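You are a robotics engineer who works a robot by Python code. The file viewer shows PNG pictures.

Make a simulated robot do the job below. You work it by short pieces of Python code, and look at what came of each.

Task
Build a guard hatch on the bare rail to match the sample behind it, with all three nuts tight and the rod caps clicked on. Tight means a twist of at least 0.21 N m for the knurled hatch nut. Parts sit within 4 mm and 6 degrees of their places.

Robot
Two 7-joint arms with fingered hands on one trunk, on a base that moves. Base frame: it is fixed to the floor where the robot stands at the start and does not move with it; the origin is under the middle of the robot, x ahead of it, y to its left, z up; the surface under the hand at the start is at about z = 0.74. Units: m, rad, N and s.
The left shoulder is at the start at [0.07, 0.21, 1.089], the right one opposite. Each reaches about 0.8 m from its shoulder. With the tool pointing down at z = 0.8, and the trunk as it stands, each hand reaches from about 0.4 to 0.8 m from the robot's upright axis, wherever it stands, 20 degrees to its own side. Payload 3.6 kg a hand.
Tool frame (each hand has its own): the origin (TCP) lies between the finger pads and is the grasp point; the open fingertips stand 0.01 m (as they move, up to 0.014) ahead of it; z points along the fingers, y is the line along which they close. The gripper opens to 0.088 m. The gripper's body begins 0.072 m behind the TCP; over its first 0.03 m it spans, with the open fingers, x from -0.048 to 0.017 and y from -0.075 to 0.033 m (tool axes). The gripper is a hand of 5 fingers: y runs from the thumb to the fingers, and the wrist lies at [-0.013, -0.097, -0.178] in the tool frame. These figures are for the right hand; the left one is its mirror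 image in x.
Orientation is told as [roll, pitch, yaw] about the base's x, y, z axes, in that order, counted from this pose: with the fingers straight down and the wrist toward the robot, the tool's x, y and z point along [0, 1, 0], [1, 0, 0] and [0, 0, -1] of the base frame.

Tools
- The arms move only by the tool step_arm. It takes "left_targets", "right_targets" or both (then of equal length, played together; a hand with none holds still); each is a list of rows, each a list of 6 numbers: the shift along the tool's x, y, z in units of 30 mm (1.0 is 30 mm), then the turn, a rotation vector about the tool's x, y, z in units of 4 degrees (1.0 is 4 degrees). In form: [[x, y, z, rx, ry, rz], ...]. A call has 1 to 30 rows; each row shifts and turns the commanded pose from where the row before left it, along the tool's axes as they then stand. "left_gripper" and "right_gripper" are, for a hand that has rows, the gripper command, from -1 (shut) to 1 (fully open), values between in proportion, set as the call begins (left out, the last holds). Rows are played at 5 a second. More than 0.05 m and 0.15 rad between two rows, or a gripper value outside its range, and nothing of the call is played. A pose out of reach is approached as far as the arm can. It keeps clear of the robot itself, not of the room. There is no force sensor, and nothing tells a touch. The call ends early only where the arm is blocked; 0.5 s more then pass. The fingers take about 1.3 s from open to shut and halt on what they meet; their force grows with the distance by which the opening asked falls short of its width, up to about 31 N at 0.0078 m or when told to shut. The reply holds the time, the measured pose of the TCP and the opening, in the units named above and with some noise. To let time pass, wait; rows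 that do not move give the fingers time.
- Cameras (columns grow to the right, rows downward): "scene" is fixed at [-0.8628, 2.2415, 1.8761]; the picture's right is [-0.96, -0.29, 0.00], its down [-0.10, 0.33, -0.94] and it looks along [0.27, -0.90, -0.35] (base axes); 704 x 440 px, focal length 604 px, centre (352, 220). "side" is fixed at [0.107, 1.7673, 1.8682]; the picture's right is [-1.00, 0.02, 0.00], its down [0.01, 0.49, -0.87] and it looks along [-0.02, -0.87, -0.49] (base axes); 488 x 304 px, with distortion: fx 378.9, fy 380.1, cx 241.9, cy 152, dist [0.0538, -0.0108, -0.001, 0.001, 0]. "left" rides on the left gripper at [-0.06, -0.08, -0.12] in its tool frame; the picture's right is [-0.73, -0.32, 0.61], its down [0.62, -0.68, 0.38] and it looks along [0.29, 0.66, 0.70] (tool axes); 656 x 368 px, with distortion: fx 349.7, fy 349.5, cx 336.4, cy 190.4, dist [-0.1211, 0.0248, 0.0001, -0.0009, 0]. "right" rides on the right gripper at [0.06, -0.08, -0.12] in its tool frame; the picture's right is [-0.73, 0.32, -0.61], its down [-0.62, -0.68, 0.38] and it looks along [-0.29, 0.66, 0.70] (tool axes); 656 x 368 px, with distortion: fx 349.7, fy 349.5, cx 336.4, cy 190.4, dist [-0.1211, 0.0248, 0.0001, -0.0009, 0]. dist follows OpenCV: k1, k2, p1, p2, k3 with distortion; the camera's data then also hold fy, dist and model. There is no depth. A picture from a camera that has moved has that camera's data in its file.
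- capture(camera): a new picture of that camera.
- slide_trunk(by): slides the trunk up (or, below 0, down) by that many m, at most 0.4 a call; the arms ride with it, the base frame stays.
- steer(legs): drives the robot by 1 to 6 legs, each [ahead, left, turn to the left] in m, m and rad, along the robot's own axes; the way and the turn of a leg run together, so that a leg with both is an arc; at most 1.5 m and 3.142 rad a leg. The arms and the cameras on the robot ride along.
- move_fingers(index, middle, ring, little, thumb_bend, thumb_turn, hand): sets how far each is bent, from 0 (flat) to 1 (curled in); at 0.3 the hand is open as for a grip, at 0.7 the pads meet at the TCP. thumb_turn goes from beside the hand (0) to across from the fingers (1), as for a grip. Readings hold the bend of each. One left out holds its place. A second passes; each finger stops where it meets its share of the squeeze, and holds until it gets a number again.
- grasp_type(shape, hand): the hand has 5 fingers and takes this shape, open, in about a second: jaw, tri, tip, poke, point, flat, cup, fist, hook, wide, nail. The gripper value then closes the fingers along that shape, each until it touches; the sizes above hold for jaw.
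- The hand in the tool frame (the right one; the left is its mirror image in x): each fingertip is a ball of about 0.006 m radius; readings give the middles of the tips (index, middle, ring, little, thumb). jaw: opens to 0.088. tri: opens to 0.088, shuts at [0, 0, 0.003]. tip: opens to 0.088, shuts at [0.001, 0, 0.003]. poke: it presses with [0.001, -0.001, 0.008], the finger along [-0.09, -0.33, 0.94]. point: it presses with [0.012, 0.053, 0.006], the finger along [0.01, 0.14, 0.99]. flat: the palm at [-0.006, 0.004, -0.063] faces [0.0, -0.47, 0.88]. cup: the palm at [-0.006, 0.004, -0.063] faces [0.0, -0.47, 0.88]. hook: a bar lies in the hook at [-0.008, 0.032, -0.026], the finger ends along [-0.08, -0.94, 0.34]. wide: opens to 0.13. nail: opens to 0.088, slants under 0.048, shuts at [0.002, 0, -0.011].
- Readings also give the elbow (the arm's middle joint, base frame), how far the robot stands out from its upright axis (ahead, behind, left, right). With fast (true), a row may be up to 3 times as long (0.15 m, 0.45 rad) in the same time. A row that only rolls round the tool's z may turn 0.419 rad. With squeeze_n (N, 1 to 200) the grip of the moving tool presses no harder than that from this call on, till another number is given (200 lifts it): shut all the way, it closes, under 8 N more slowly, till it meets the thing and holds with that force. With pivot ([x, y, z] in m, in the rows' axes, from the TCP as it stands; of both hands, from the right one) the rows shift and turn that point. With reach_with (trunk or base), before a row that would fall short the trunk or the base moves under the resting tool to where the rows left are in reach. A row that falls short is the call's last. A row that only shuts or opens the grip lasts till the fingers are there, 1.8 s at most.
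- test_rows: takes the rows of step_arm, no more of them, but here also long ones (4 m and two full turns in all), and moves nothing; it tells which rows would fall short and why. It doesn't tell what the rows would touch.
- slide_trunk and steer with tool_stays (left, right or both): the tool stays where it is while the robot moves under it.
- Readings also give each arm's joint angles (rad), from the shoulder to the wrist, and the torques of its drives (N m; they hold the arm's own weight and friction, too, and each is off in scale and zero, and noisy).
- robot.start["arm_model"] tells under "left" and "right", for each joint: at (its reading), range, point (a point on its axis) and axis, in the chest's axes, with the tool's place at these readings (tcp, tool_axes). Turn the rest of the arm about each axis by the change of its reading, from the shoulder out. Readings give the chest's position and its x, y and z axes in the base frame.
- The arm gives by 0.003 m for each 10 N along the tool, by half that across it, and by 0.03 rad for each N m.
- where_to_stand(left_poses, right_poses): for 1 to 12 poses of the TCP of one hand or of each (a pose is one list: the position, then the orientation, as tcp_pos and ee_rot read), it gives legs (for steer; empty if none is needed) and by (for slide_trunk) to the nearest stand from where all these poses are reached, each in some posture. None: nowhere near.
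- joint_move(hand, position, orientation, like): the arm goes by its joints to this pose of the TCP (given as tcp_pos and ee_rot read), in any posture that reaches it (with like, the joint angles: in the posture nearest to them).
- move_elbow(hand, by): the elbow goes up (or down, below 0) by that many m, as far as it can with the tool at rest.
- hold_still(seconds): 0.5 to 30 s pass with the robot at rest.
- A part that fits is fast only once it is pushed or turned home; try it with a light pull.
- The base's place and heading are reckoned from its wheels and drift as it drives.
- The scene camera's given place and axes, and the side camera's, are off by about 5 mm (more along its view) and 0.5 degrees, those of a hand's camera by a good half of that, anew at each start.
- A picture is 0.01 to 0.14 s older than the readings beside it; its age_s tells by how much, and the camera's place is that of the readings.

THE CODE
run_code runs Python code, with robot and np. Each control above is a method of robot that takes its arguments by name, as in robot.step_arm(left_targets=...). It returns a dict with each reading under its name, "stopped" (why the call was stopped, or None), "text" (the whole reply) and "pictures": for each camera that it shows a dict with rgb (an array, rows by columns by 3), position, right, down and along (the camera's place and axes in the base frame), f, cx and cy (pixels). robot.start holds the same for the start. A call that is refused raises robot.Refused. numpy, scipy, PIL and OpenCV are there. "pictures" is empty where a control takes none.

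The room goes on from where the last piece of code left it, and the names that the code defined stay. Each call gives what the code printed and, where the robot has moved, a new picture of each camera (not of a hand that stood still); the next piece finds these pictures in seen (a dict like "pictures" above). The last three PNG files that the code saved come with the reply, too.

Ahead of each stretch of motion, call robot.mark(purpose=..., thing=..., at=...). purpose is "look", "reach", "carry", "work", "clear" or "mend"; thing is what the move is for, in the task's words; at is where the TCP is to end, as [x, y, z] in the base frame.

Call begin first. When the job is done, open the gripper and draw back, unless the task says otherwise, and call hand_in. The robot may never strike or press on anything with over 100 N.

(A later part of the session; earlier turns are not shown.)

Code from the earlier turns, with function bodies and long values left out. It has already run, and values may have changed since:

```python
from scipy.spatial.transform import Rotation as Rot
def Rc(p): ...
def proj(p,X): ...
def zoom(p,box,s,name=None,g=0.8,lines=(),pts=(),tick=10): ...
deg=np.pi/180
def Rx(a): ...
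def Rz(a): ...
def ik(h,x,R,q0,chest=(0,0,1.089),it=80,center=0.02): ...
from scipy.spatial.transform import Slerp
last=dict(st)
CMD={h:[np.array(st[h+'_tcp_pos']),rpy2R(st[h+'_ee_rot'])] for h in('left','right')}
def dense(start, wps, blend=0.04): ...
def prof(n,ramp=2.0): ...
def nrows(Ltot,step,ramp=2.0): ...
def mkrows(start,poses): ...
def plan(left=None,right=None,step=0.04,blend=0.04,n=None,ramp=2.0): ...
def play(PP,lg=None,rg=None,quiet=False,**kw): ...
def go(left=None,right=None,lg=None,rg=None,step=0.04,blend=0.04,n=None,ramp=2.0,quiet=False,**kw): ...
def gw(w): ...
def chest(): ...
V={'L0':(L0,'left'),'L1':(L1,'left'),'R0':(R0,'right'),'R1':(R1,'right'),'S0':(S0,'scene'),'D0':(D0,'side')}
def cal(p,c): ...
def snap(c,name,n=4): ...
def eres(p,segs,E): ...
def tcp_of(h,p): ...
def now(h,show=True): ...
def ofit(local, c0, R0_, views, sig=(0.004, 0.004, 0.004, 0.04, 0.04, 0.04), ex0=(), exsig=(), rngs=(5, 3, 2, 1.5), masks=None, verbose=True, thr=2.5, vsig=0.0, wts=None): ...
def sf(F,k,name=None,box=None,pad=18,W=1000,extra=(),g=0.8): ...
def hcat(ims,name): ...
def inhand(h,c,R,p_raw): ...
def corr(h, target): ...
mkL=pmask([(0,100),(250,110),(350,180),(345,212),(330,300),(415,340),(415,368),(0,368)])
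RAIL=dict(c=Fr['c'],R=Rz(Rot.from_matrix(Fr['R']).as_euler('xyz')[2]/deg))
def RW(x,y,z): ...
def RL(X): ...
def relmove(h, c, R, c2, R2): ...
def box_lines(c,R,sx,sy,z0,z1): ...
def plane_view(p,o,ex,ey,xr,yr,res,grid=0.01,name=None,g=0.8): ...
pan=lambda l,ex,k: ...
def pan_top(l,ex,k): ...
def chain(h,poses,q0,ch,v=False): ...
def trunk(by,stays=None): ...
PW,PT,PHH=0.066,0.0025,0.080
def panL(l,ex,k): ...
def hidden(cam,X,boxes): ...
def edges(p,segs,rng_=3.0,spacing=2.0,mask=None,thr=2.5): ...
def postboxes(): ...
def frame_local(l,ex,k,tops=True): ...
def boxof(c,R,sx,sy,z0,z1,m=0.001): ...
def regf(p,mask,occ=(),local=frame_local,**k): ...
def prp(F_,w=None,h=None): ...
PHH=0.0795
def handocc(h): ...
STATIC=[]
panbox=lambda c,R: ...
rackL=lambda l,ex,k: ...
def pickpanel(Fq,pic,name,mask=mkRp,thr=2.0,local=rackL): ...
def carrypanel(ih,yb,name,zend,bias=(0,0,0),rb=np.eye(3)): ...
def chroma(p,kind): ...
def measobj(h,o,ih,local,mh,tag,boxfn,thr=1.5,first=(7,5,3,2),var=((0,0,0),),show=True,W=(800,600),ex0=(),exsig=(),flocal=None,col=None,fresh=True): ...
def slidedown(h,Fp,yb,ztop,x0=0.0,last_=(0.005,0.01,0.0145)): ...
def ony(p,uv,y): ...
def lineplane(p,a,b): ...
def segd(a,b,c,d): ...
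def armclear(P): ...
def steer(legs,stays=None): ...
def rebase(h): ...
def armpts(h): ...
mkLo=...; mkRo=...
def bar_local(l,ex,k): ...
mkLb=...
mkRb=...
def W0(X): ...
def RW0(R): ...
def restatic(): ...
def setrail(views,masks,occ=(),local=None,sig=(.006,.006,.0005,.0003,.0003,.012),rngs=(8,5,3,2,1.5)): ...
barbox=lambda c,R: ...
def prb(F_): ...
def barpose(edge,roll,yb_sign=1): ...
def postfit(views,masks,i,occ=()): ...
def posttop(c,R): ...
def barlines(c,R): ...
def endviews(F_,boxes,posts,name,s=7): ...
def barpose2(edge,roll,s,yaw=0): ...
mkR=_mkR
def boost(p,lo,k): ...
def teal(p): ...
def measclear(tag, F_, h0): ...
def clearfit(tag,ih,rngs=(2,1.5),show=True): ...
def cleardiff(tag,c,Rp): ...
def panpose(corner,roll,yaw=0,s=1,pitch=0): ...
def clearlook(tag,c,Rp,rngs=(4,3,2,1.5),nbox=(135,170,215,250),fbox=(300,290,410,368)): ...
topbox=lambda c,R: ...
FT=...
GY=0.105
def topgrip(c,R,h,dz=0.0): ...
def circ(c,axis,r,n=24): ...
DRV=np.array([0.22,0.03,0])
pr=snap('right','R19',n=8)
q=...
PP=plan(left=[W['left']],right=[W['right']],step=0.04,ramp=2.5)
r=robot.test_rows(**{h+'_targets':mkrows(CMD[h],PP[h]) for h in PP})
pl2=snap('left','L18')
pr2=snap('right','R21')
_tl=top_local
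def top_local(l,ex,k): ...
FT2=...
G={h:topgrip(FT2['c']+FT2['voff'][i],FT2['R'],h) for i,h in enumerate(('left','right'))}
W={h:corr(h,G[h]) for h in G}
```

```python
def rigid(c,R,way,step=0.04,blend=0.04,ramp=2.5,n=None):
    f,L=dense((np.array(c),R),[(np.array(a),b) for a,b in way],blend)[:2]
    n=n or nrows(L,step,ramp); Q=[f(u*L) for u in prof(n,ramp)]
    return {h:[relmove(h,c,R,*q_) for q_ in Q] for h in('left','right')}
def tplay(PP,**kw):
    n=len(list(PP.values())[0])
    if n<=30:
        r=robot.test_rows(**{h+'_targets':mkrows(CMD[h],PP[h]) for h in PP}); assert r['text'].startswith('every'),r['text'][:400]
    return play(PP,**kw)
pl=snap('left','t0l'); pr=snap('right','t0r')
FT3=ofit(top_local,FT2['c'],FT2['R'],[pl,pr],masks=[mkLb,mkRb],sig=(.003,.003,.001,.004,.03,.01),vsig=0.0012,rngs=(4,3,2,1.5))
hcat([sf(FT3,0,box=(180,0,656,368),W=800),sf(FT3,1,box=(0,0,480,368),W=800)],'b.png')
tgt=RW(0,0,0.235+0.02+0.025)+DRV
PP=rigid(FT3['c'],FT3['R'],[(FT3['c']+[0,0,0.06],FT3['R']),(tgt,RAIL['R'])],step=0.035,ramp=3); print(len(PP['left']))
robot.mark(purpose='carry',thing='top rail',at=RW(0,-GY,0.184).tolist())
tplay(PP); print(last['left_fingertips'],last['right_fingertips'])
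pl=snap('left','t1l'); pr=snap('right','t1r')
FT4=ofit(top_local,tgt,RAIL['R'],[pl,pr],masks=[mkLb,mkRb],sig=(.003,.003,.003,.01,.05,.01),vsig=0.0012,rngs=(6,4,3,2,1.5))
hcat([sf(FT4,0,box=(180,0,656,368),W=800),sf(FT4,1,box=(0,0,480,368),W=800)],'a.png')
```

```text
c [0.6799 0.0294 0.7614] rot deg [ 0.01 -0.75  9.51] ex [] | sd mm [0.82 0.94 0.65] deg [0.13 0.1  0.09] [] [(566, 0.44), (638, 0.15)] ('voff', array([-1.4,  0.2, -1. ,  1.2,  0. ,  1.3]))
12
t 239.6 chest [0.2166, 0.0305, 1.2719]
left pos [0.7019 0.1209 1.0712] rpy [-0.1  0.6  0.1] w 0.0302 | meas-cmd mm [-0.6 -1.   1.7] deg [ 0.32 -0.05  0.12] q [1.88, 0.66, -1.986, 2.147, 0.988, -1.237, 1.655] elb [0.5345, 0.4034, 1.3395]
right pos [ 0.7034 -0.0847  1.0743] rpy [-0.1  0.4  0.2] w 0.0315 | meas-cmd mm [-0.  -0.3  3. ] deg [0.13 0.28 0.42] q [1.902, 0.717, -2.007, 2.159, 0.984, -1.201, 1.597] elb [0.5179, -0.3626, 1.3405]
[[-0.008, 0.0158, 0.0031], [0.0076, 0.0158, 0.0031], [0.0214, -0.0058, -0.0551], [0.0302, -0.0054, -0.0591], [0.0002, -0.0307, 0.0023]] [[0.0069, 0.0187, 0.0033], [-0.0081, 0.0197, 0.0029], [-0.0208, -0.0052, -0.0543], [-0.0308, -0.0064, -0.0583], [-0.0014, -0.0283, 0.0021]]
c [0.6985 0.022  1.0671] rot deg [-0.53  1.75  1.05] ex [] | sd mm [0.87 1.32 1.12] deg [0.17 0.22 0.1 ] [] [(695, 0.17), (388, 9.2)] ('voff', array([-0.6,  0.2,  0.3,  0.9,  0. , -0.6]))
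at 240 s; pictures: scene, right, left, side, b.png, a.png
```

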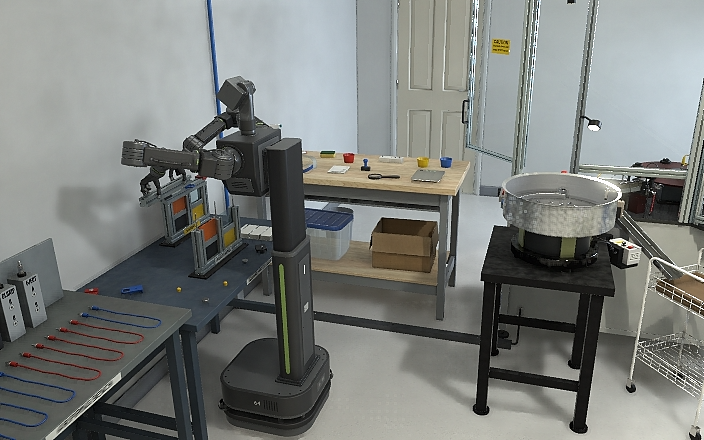

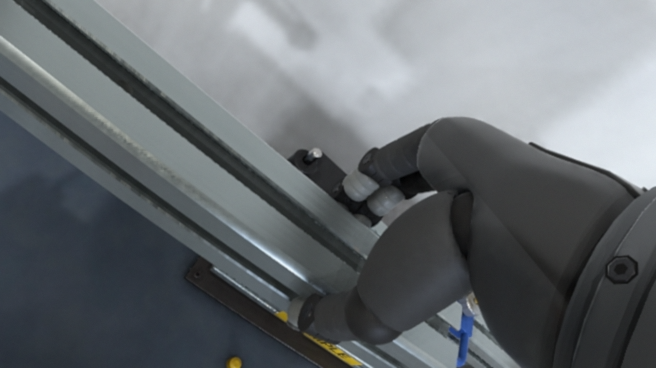

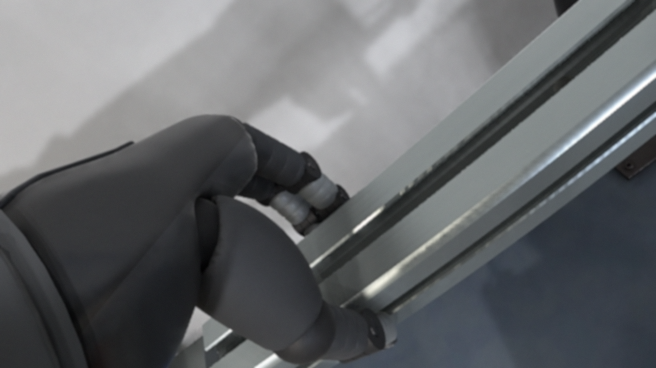

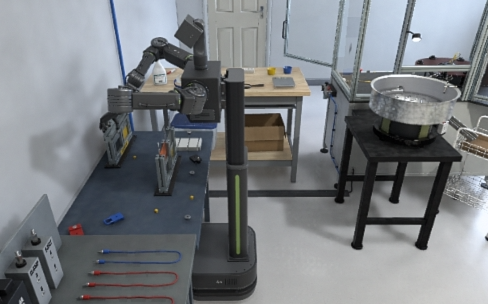

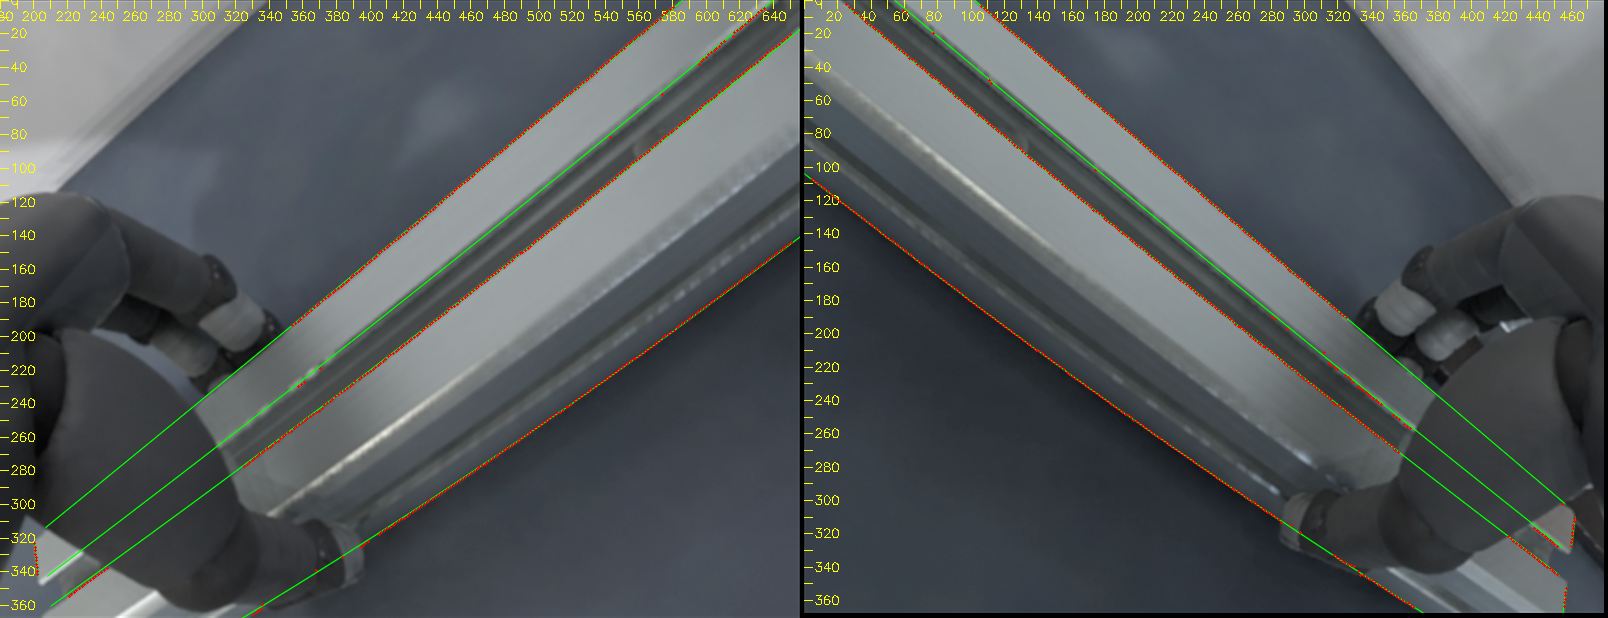

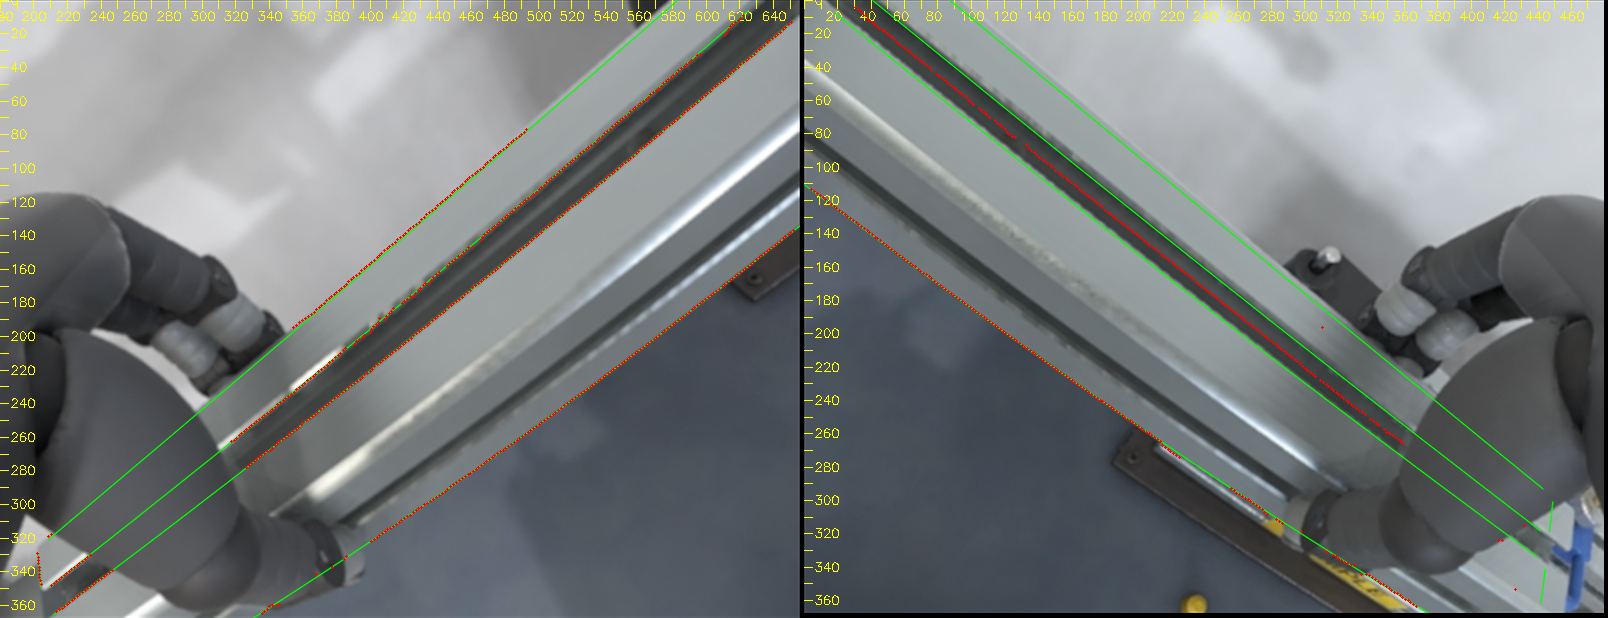

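```python
MK={'left':mkLb,'right':mkRb}
ihT={h:inhand(h,FT3['c']+FT3['voff'][i],FT3['R'],V['t0'+h[0]][0]) for i,h in enumerate(('left','right'))}
def railview(h,tag,ih,rngs=(5,3,2,1.5)):
    p=cal(*V[tag+h[0]]); x,R=tcp_of(h,V[tag+h[0]][0]); c,Rr=x+R@ih[0],R@ih[1]
    F=ofit(top_local,c,Rr,[p],masks=[MK[h]],sig=(.002,.002,.002,.02,.05,.02),rngs=rngs,verbose=False)
    ih2=inhand(h,F['c'],F['R'],V[tag+h[0]][0])
    print(h,'c',np.round(F['c'],4),'rot',np.round(Rot.from_matrix(F['R']).as_euler('xyz')/deg,2),'n',len(F['Es'][0]),round(float(np.median(abs(eres(p,F['segs'][0],F['Es'][0])))),2),'in-hand change',np.round((ih2[0]-ih[0])*1e3,1),np.round(Rot.from_matrix(ih2[1]@ih[1].T).as_rotvec()/deg,2))
    return F,ih2
for h in ihT: F_,ihT[h]=railview(h,'t1',ihT[h])
hd=last['robot x, y, heading'][2]; d=Rz(-hd/deg)@(-DRV+[-0.002,0,0])
steer([[float(d[0]),float(d[1]),0.0]])
pl=snap('left','t2l'); pr=snap('right','t2r'); Fs={}
for h in ihT: Fs[h],ihT[h]=railview(h,'t2',ihT[h])
hcat([sf(Fs['left'],0,box=(180,0,656,368),W=800),sf(Fs['right'],0,box=(0,0,480,368),W=800)],'a.png')
```

```text
left c [0.6976 0.0198 1.0684] rot [-0.32  1.16  1.22] n 726 0.21 in-hand change [2.9 2.5 2.2] [ 1.   -0.21 -1.25]
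right c [0.6982 0.0161 1.0699] rot [-0.8   1.24  0.64] n 757 0.25 in-hand change [-1.5 -0.1  2.8] [ 1.15 -0.66 -0.26]
t 242.1 base [-0.014  -0.0018 -0.001 ] chest [-0.0092, -0.0006, 1.2715]
left pos [0.4762 0.0921 1.0712] rpy [-0.1  0.6  0.2] w 0.0302 | meas-cmd mm [ 1.2 -7.2  1.7] deg [ 0.32 -0.05 -0.28] q [1.88, 0.658, -1.986, 2.147, 0.986, -1.237, 1.655] elb [0.3071, 0.3743, 1.3395]
right pos [ 0.4801 -0.1153  1.0748] rpy [-0.1  0.4  0.3] w 0.0315 | meas-cmd mm [ 2.3 -8.2  3.5] deg [0.13 0.28 0.02] q [1.902, 0.717, -2.007, 2.157, 0.984, -1.201, 1.597] elb [0.2929, -0.3941, 1.3414]
left c [ 0.4714 -0.0102  1.0676] rot [-0.44  0.33  1.63] n 755 0.21 in-hand change [-2.2 -0.6 -1.9] [-0.9  -0.11 -0.11]
right c [ 0.4705 -0.0115  1.0714] rot [0.06 0.3  1.46] n 805 0.16 in-hand change [-0.3 -1.1 -1.7] [-0.96  0.61 -0.6 ]
at 242 s; pictures: scene, right, left, side, a.png
```

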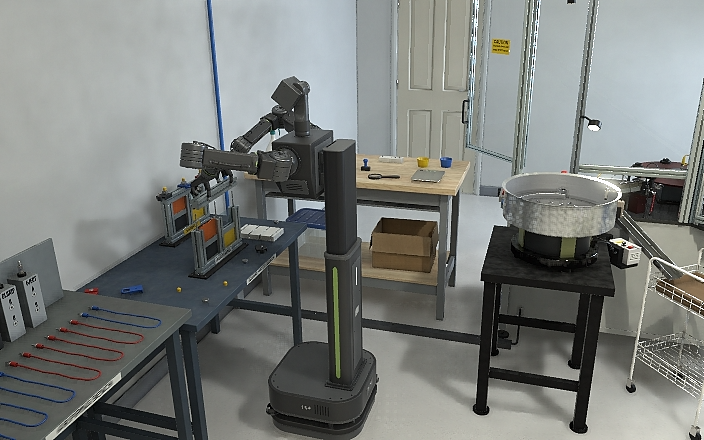

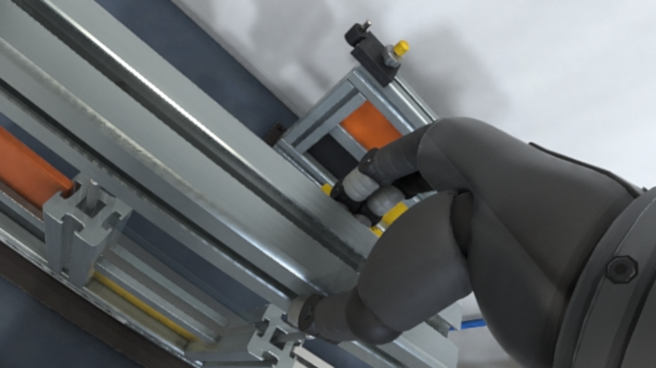

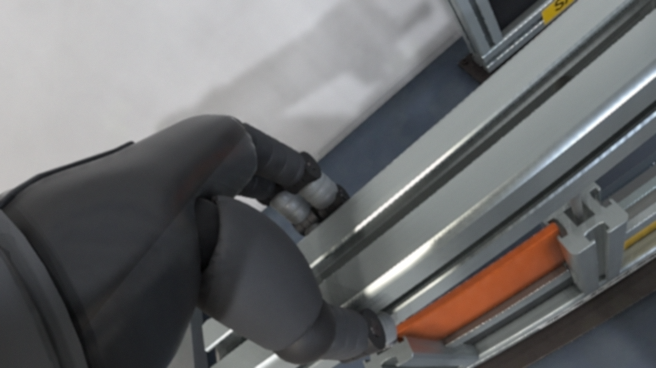

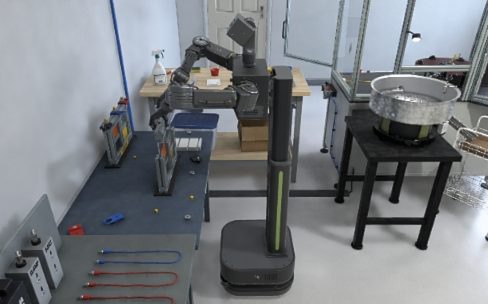

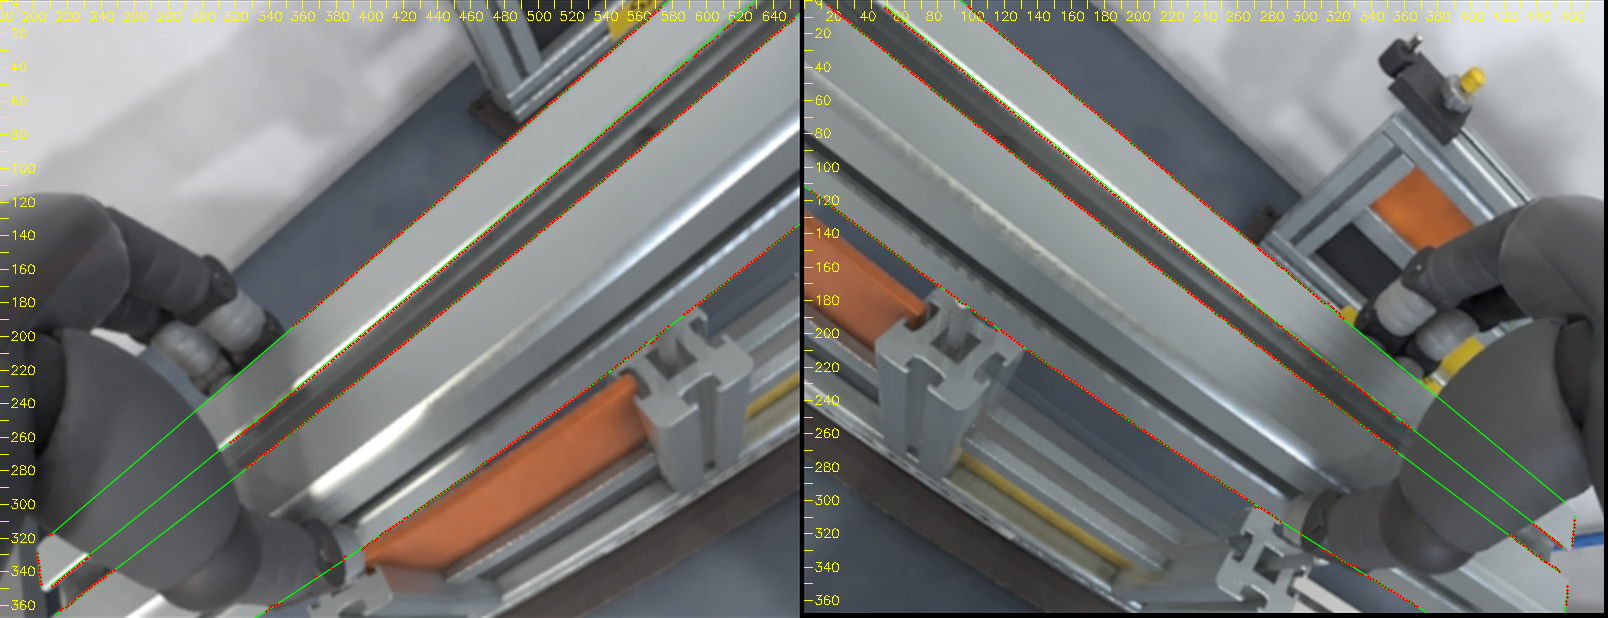

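```python
for h in CMD:
    x,R=now(h,False); CMD[h]=[x,R]
occT=topbox(Fs['left']['c'],Fs['left']['R'])
F_=setrail([pl,pr],[mkLb,mkRb],occ=[occT]); print(RAIL['c'],Rot.from_matrix(RAIL['R']).as_euler('xyz')/deg)
def prt(F_):
    print('holes (bottom face) mm:',[np.round((RL(F_['c']+F_['R']@[0,0.16*i,-0.02])-[0,0.16*i,0])*1e3,1) for i in(1,0,-1)],'rot',np.round(Rot.from_matrix(RAIL['R'].T@F_['R']).as_euler('xyz')/deg,2))
def meastop(tag,fresh=True,show=True):
    qs=[];Fv=[]
    for h in('left','right'):
        if fresh: now(h); snap(h,tag+h[0],n=6)
        F0,ihT[h]=railview(h,tag,ihT[h]); p=F0['views'][0]
        q,Fr=regf(p,MK[h],[topbox(F0['c'],F0['R'])]+STATIC,sig=(.002,.002,.002,.0015,.0015,.002)); dR=Rc(q).T@Rc(p)
        Fq=dict(c=q['position']+dR@(F0['c']-p['position']),R=dR@F0['R'],reg=Fr); prt(Fq); qs.append(q); Fv.append(Fq)
    F=ofit(top_local,(Fv[0]['c']+Fv[1]['c'])/2,Slerp([0,1],Rot.from_matrix([f['R'] for f in Fv]))(0.5).as_matrix(),qs,masks=[mkLb,mkRb],sig=(.003,.003,.003,.02,.04,.02),vsig=0.0006,rngs=(6,4,3,2,1.5))
    prt(F); F['Fv']=Fv
    if show:
        hcat([sf(F,0,box=(180,0,656,368),W=850),sf(F,1,box=(0,0,480,368),W=850)],'a.png')
        hcat([sf(Fv[0]['reg'],0,box=(330,150,656,368),W=850),sf(Fv[1]['reg'],0,box=(0,150,326,368),W=850)],'b.png')
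    return F
FT4=meastop('t2',fresh=False)
```

```text
c [ 0.4758 -0.0076  0.7885] rot deg [ 0.    0.01 -0.28] ex [] | sd mm [0.85 0.85 0.44] deg [0.02 0.02 0.07] [] [(215, 0.46), (268, 0.36)] ('voff', array([-0. , -0.3, -0.3, -0. ,  0.3,  0.7]))
[ 0.4758 -0.0076  0.7885] [ 0.      0.     -0.2828]
left c [ 0.4714 -0.0105  1.0676] rot [-0.36  0.31  1.66] n 761 0.2 in-hand change [-0.3  0.   0.1] [-0.02  0.07 -0.04]
c [ 0.4759 -0.0078  0.7881] rot deg [ 0.    0.09 -0.15] ex [] | sd mm [0.2  0.24 0.57] deg [0.08 0.06 0.09] [] [(223, 0.36)] 
holes (bottom face) mm: [array([-10.1,  -3. , 258.4]), array([ -5.1,  -2.9, 259.4]), array([  0. ,  -2.8, 260.5])] rot [-0.37  0.21  1.82]
right c [ 0.4705 -0.0116  1.0714] rot [0.1  0.29 1.48] n 805 0.16 in-hand change [-0.1 -0.  -0. ] [-0.    0.04 -0.03]
c [ 0.4755 -0.0072  0.7893] rot deg [-0.    0.12 -0.39] ex [] | sd mm [0.19 0.22 0.44] deg [0.08 0.07 0.07] [] [(297, 0.4)] 
holes (bottom face) mm: [array([-10.9,  -4.5, 262.4]), array([ -5.7,  -4.4, 262.1]), array([ -0.4,  -4.3, 261.8])] rot [0.1  0.18 1.87]
c [ 0.4704 -0.0109  1.0692] rot deg [-0.27  0.14  1.48] ex [] | sd mm [0.43 0.64 0.43] deg [0.14 0.08 0.08] [] [(760, 0.27), (803, 0.29)] ('voff', array([ 0.2,  0. , -1.2, -0.2, -0. ,  1.1]))
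holes (bottom face) mm: [array([-10.3,  -3.5, 260. ]), array([ -5.4,  -3.5, 260.7]), array([ -0.4,  -3.4, 261.5])] rot [-0.27  0.14  1.76]
at 242 s; pictures: a.png, b.png
```

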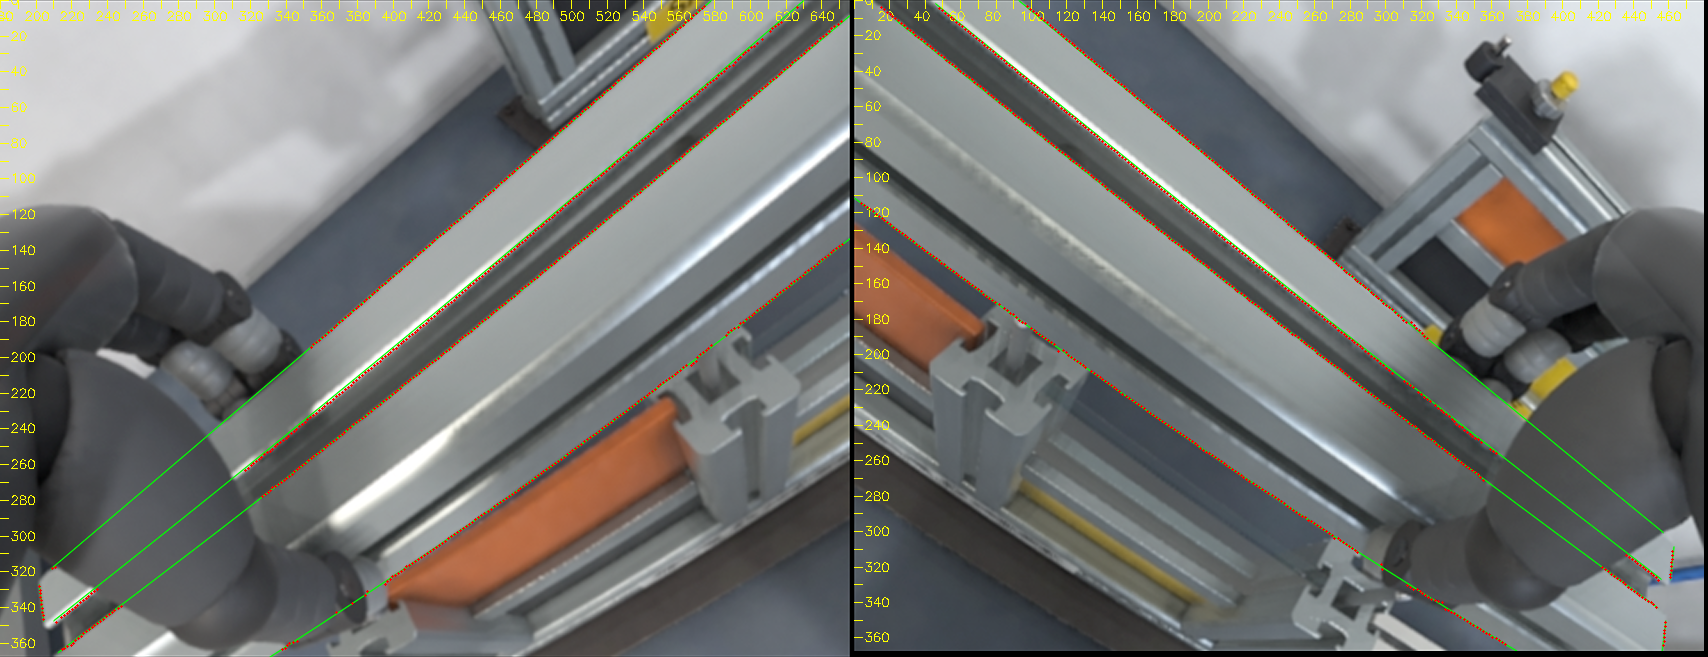

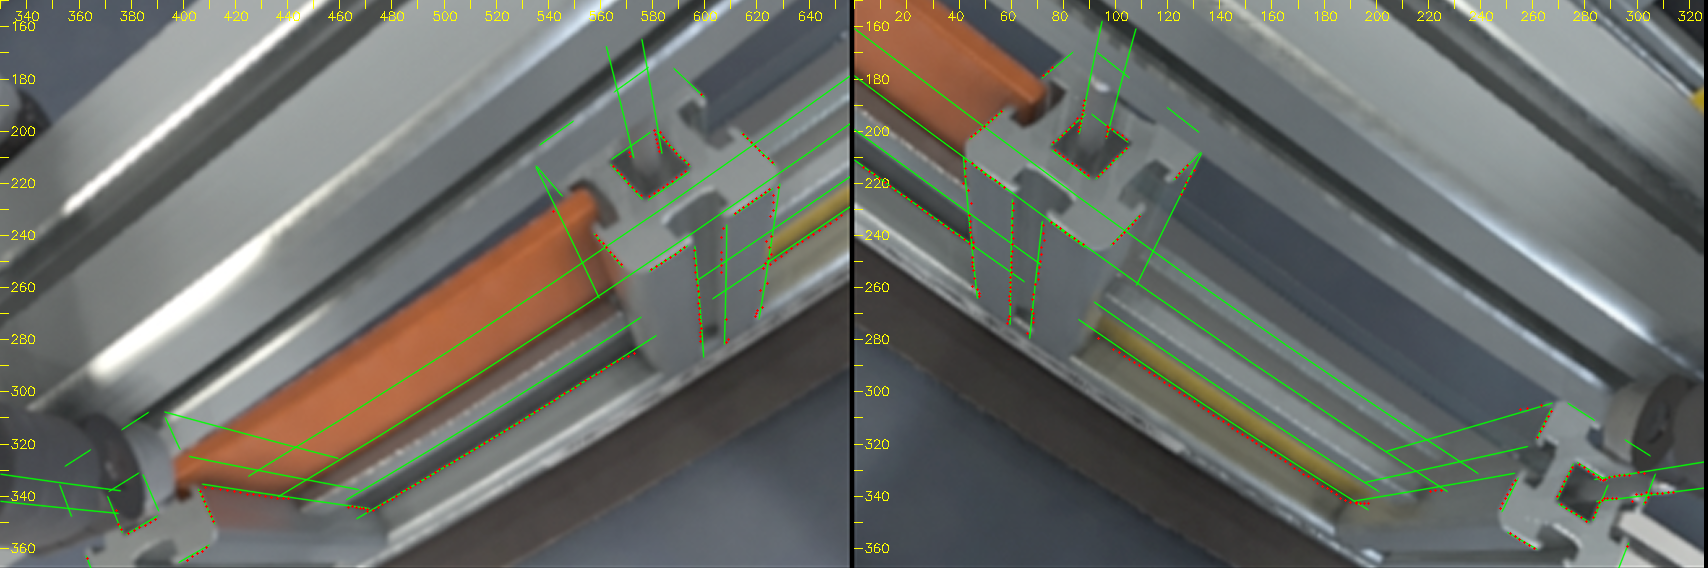

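```python
PP=rigid(FT4['c'],FT4['R'],[(RW(0,0,0.2392+0.02),RAIL['R'])],n=4)
tplay(PP)
FT5=meastop('t3')
def holeview(F,name):
    ims=[]
    for k,q in enumerate(F['views']):
        c=F['c']+F['voff'][k]; C=[c+F['R']@[0.004*np.cos(t),0.004*np.sin(t),0.0125] for t in np.linspace(0,2*np.pi,25)]
        uv=proj(q,c+F['R']@[0,0,0.0125])[0]; b=(uv[0]-30,uv[1]-25,uv[0]+30,uv[1]+25)
        ims+=[zoom(boost(q,30,2.5),b,7,g=1.0),zoom(boost(q,30,2.5),b,7,g=1.0,lines=[C])]
    hcat(ims,name)
holeview(FT5,'c.png')
```

```text
t 243.3 chest [-0.009, -0.0021, 1.2723]
left pos [0.4838 0.0947 1.0499] rpy [ 0.3  0.3 -1.3] w 0.0302 | meas-cmd mm [-1.3 -1.2  1.5] deg [ 0.07 -0.32  0.16] q [1.831, 0.661, -2.009, 2.115, 0.92, -1.194, 1.634] elb [0.309, 0.376, 1.3258]
right pos [ 0.4795 -0.1124  1.0519] rpy [ 0.   0.  -1.3] w 0.0301 | meas-cmd mm [-0.9 -1.3 -0.4] deg [-0.18 -0.25  0.1 ] q [1.843, 0.693, -2.021, 2.142, 0.913, -1.208, 1.66] elb [0.2994, -0.39, 1.3279]
left cam-implied [0.4838 0.0947 1.0501] -cmd mm [-1.3 -1.2  1.7] deg [ 0.01 -0.31  0.16]
left c [ 0.4754 -0.0082  1.0474] rot [ 0.11  0.11 -0.12] n 681 0.12 in-hand change [ 0.3 -0.3  0.4] [0.26 0.19 0.19]
c [ 0.4753 -0.0089  0.7885] rot deg [ 0.02  0.09 -0.21] ex [] | sd mm [0.17 0.22 0.4 ] deg [0.08 0.06 0.08] [] [(242, 0.27)] 
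holes (bottom face) mm: [array([ -0.6,   0.8, 239.1]), array([ -0.3,   0.8, 238.8]), array([ -0. ,   0.8, 238.6])] rot [0.1  0.01 0.09]
right cam-implied [ 0.4805 -0.112   1.0525] -cmd mm [ 0.1 -0.9  0.1] deg [-0.19 -0.3   0.24]
right c [ 0.4761 -0.0082  1.0501] rot [ 0.51  0.15 -0.22] n 669 0.1 in-hand change [ 1.1  0.7 -0.5] [0.31 0.32 0.18]
c [ 0.4764 -0.0078  0.789 ] rot deg [ 0.    0.11 -0.38] ex [] | sd mm [0.2  0.21 0.41] deg [0.08 0.07 0.07] [] [(277, 0.44)] 
holes (bottom face) mm: [array([ -1.2,  -0.2, 242.6]), array([ -0.8,  -0.2, 241.1]), array([ -0.4,  -0.2, 239.7])] rot [0.51 0.04 0.16]
c [ 0.4752 -0.0071  1.0484] rot deg [ 0.21  0.02 -0.23] ex [] | sd mm [0.42 0.63 0.43] deg [0.13 0.08 0.08] [] [(683, 0.17), (672, 0.14)] ('voff', array([ 0.2, -0.1, -1. , -0.2,  0.1,  1. ]))
holes (bottom face) mm: [array([ -0.7,   0.5, 240.5]), array([ -0.6,   0.5, 240. ]), array([ -0.4,   0.5, 239.4])] rot [0.21 0.02 0.06]
at 243 s; pictures: scene, right, left, side, a.png, b.png, c.png
```

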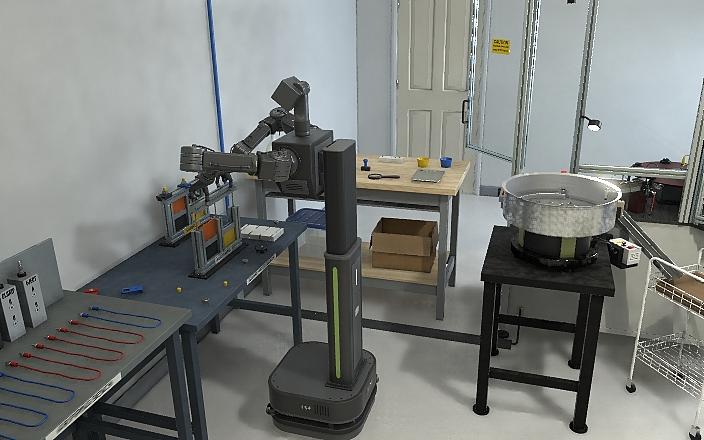

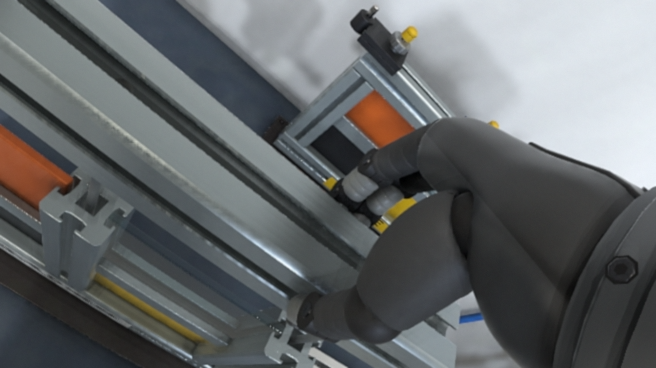

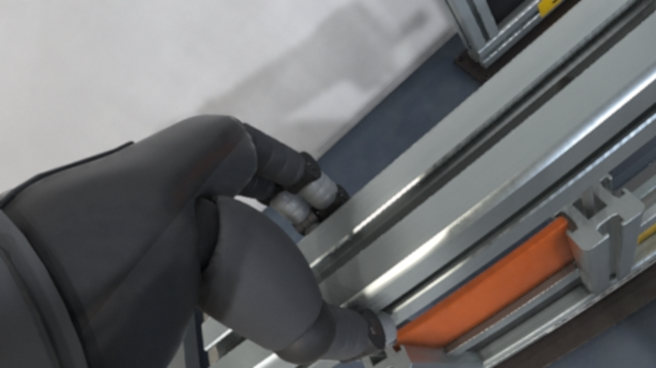

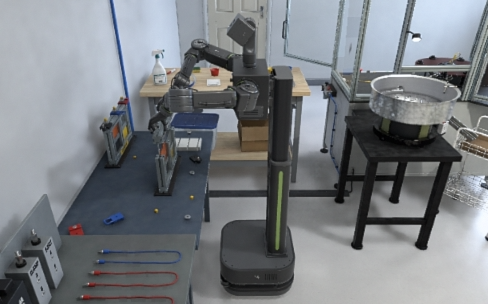

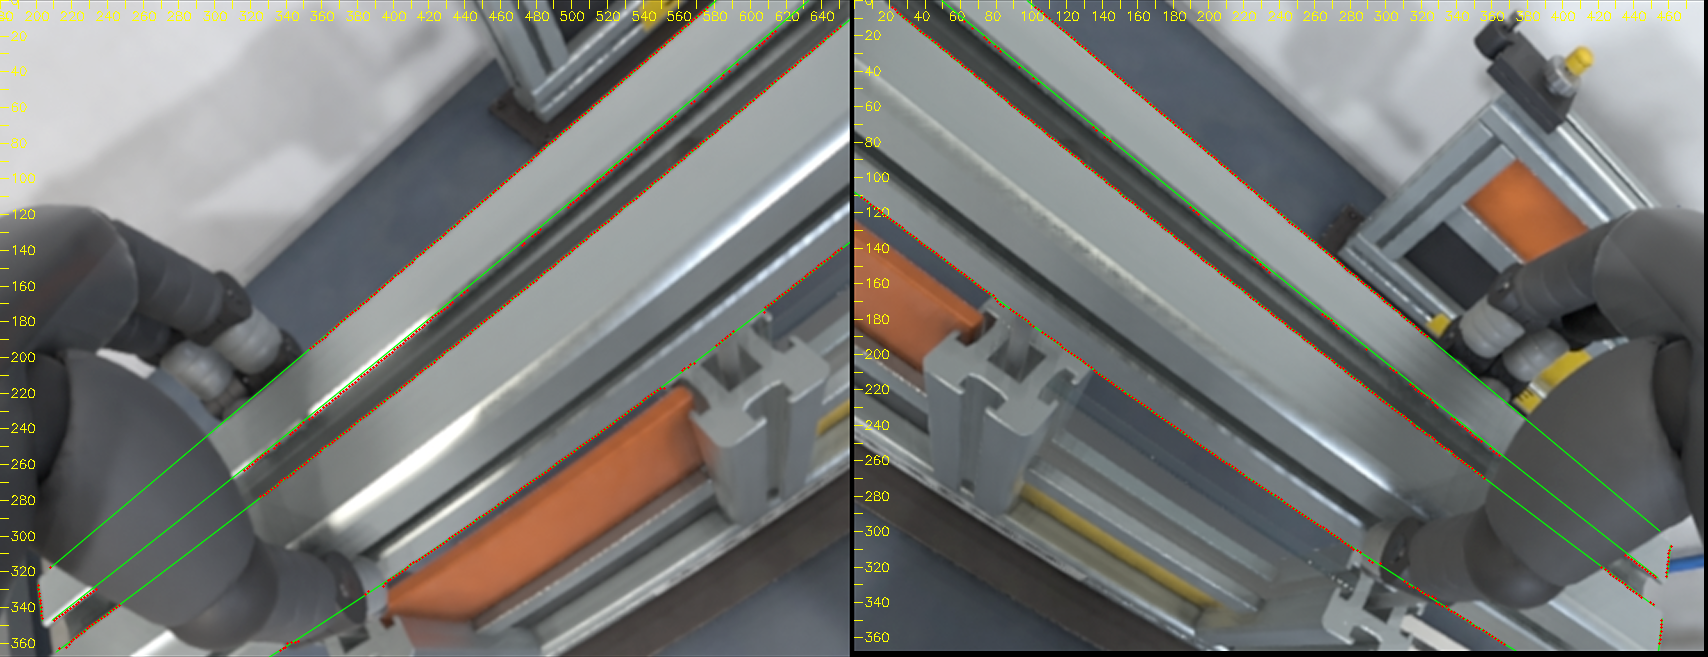

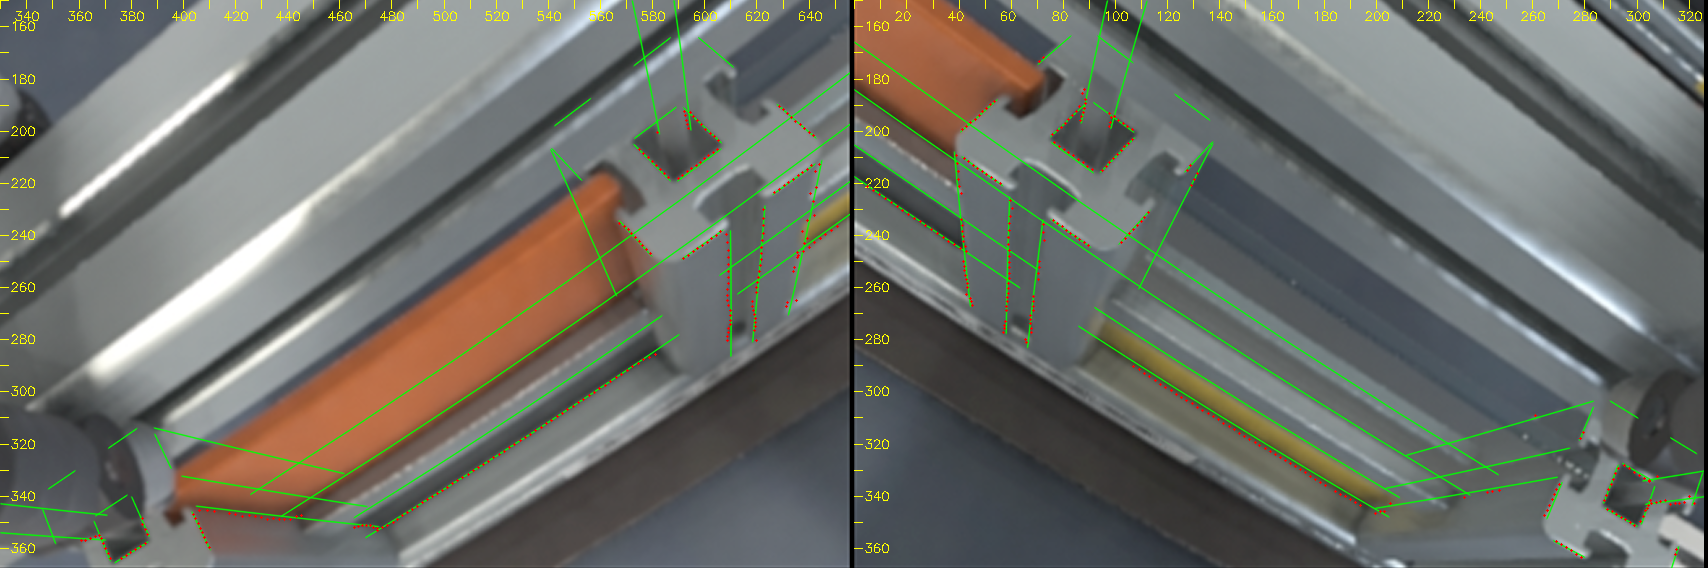

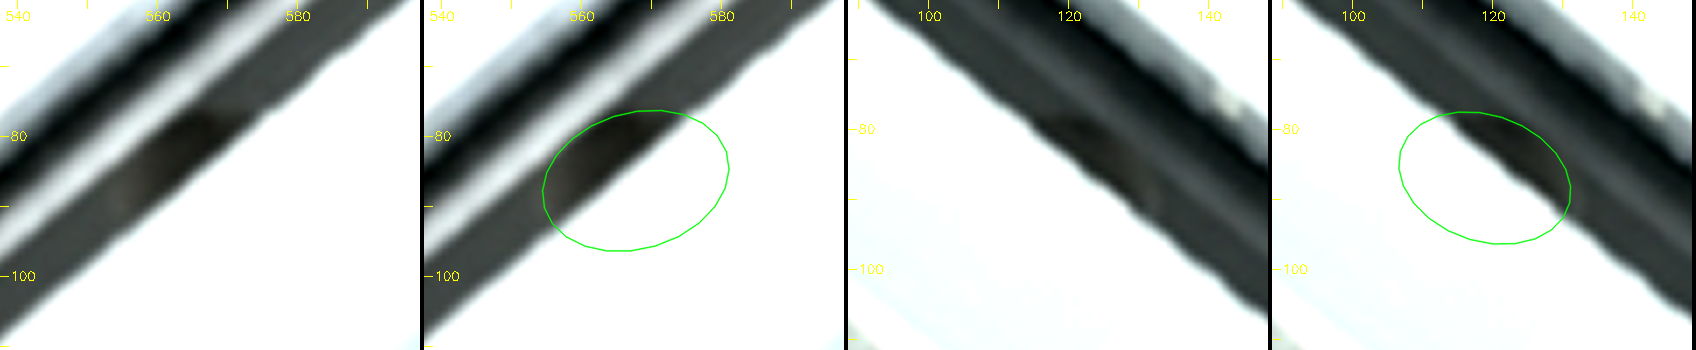

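```python
tq={h:np.array(last[h+'_joint torques']) for h in CMD}
zs=[0.2375,0.234,0.230,0.226,0.222]
PP={h:[relmove(h,FT5['c'],FT5['R'],RW(-0.0001,0,z+0.02),RAIL['R']@Rx(0.05)) for z in zs] for h in('left','right')}
tplay(PP)
for h in tq: print(h,np.round(np.array(last[h+'_joint torques'])-tq[h],2))
FT6=meastop('t4',show=False)
```

```text
t 245.0 chest [-0.0091, -0.0022, 1.2723]
left pos [0.4838 0.0957 1.0318] rpy [ 0.2  0.6 -1.5] w 0.031 | meas-cmd mm [-1.9  0.2  1.7] deg [ 0.17 -0.02 -0.07] q [1.787, 0.656, -2.023, 2.101, 0.871, -1.178, 1.646] elb [0.3137, 0.3759, 1.3166]
right pos [ 0.4806 -0.1129  1.0354] rpy [-0.1  0.  -1.4] w 0.0301 | meas-cmd mm [-0.1 -1.4  0.7] deg [-0.14 -0.23  0.04] q [1.801, 0.682, -2.033, 2.129, 0.862, -1.203, 1.686] elb [0.3067, -0.3877, 1.3179]
left [ 1.31  0.83  0.3   0.4   0.09 -0.02  0.05]
right [ 0.14  0.22  0.37  0.23 -0.06  0.04 -0.03]
left cam-implied [0.4842 0.0955 1.0322] -cmd mm [-1.5  0.   2. ] deg [ 0.11 -0.12 -0.12]
left c [ 0.4754 -0.0035  1.0304] rot [-0.24 -0.02 -0.11] n 726 0.14 in-hand change [ 3.8  0.2 -0.8] [-0.32 -0.29 -0.34]
c [ 0.4751 -0.0084  0.7891] rot deg [ 0.03  0.09 -0.22] ex [] | sd mm [0.18 0.23 0.48] deg [0.08 0.06 0.08] [] [(231, 0.29)] 
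holes (bottom face) mm: [array([ -0.4,   4.9, 220.6]), array([ -0. ,   4.9, 221.4]), array([  0.3,   4.9, 222.1])] rot [-0.27 -0.11  0.11]
right cam-implied [ 0.4808 -0.1119  1.0357] -cmd mm [ 0.1 -0.4  1.1] deg [-0.11 -0.21 -0.  ]
right c [ 0.4765 -0.0081  1.0326] rot [ 0.09  0.1  -0.27] n 717 0.1 in-hand change [-0.  -0.4  0.7] [-0.13 -0.35 -0.24]
c [ 0.4766 -0.0079  0.7891] rot deg [ 0.02  0.09 -0.39] ex [] | sd mm [0.21 0.21 0.4 ] deg [0.08 0.07 0.08] [] [(214, 0.35)] 
holes (bottom face) mm: [array([ -0.8,  -0.1, 223.7]), array([ -0.5,  -0.1, 223.5]), array([ -0.1,  -0.1, 223.3])] rot [0.07 0.01 0.12]
c [ 0.4755 -0.0066  1.0309] rot deg [-0.25 -0.07 -0.27] ex [] | sd mm [0.42 0.77 0.43] deg [0.13 0.08 0.08] [] [(712, 0.19), (707, 0.15)] ('voff', array([ 0.1, -0. , -1. , -0.1, -0. ,  1. ]))
holes (bottom face) mm: [array([ -0.3,   0.8, 221.7]), array([ -0.3,   0.8, 222.4]), array([ -0.2,   0.8, 223.1])] rot [-0.25 -0.07  0.01]
at 245 s; pictures: scene, right, left, side
```

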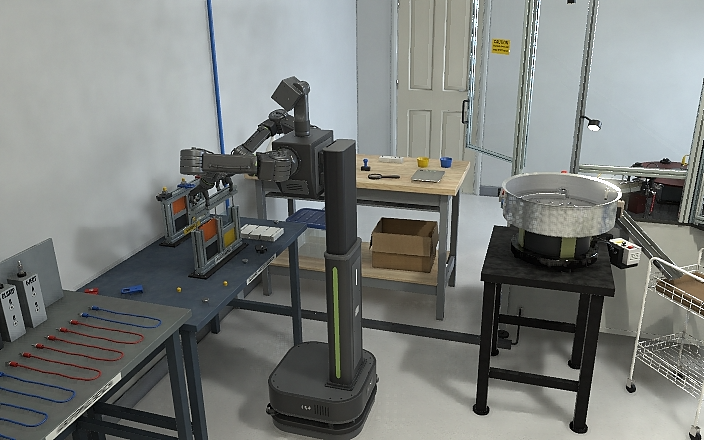

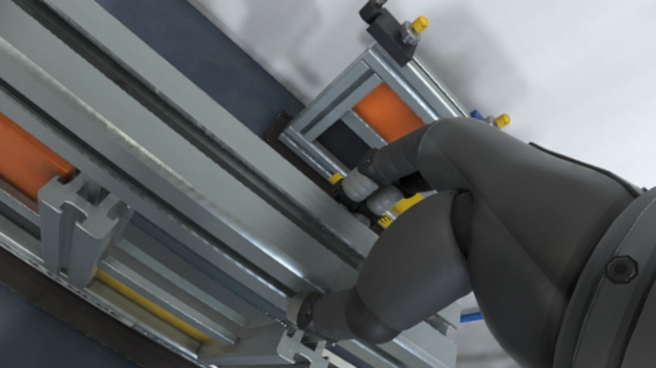

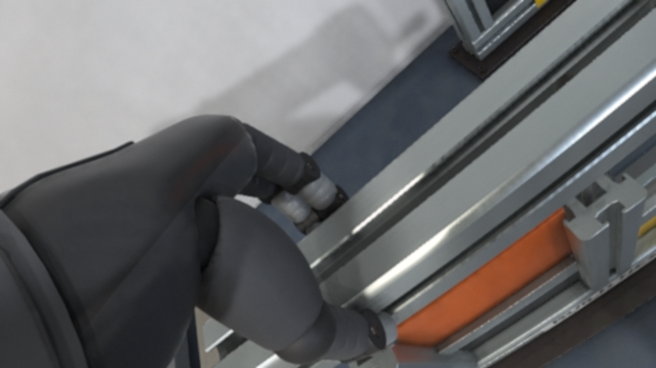

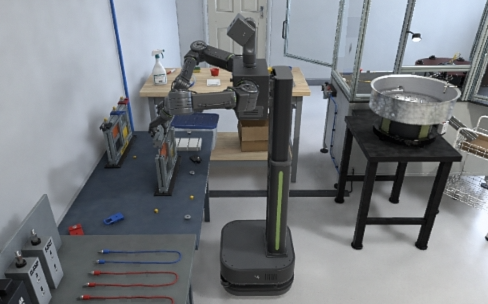

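```python
tq={h:np.array(last[h+'_joint torques']) for h in CMD}
ihT['left']=(ihT['left'][0]-[0.0038,0,0],ihT['left'][1])
PP={h:[(CMD[h][0]+[0,0,-d],CMD[h][1]) for d in(0.005,0.014,0.025,0.036,0.045,0.051,0.054)] for h in('left','right')}
tplay(PP)
for h in tq: print(h,np.round(np.array(last[h+'_joint torques'])-tq[h],2))
FT7=meastop('t5',show=False)
```

```text
t 247.2 chest [-0.0086, -0.0004, 1.2736]
left pos [0.4854 0.0948 0.9793] rpy [ 0.2  0.6 -1.6] w 0.0303 | meas-cmd mm [-0.3 -0.7  3.2] deg [ 0.17 -0.02 -0.13] q [1.658, 0.627, -2.065, 2.042, 0.717, -1.138, 1.707] elb [0.3205, 0.3699, 1.2829]
right pos [ 0.48   -0.1132  0.9802] rpy [-0.1  0.1 -1.5] w 0.0301 | meas-cmd mm [-0.7 -1.7 -0.5] deg [-0.08 -0.12 -0.13] q [1.672, 0.656, -2.082, 2.079, 0.703, -1.168, 1.758] elb [0.3154, -0.3801, 1.2855]
left [ 0.06  1.65 -0.89  0.33 -0.07 -0.46 -0.07]
right [-0.48  0.7  -1.73  0.8   0.41 -0.4  -0.05]
left cam-implied [0.4848 0.0947 0.9786] -cmd mm [-0.9 -0.8  2.5] deg [ 0.14 -0.1  -0.27]
left c [ 0.4754 -0.0091  0.976 ] rot [ 0.01 -0.05 -0.54] n 663 0.12 in-hand change [-1.  -0.3  0.8] [-0.04  0.22  0.27]
c [ 0.4753 -0.0087  0.7868] rot deg [ 0.06  0.09 -0.27] ex [] | sd mm [0.24 0.27 0.68] deg [0.06 0.04 0.09] [] [(263, 0.32)] 
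holes (bottom face) mm: [array([  0.5,  -0.3, 169.1]), array([ -0.2,  -0.3, 169.3]), array([ -1. ,  -0.3, 169.4])] rot [-0.05 -0.15 -0.27]
right cam-implied [ 0.4786 -0.1128  0.9814] -cmd mm [-2.1 -1.3  0.7] deg [ 0.02 -0.23 -0.21]
right c [ 0.4754 -0.0053  0.9787] rot [-0.51  0.28 -1.45] n 694 0.29 in-hand change [ 3.7  0.6 -0.2] [ 0.19 -0.72  0.97]
c [ 0.4753 -0.0082  0.7898] rot deg [ 0.06  0.07 -0.33] ex [] | sd mm [0.22 0.24 0.61] deg [0.06 0.06 0.09] [] [(245, 0.46)] 
holes (bottom face) mm: [array([  2.9,   2.9, 167.3]), array([ -0.2,   3. , 168.9]), array([ -3.4,   3. , 170.5])] rot [-0.57  0.21 -1.12]
c [ 0.4756 -0.0081  0.9774] rot deg [ 0.46 -0.2  -0.45] ex [] | sd mm [0.43 0.75 0.44] deg [0.16 0.09 0.1 ] [] [(651, 0.27), (691, 0.22)] ('voff', array([-0. , -0.1, -0. , -0. ,  0.1, -0. ]))
holes (bottom face) mm: [array([  0.3,  -0.4, 170.3]), array([ -0.1,  -0.4, 169. ]), array([ -0.6,  -0.4, 167.7])] rot [ 0.46 -0.2  -0.17]
at 247 s; pictures: scene, right, left, side
```

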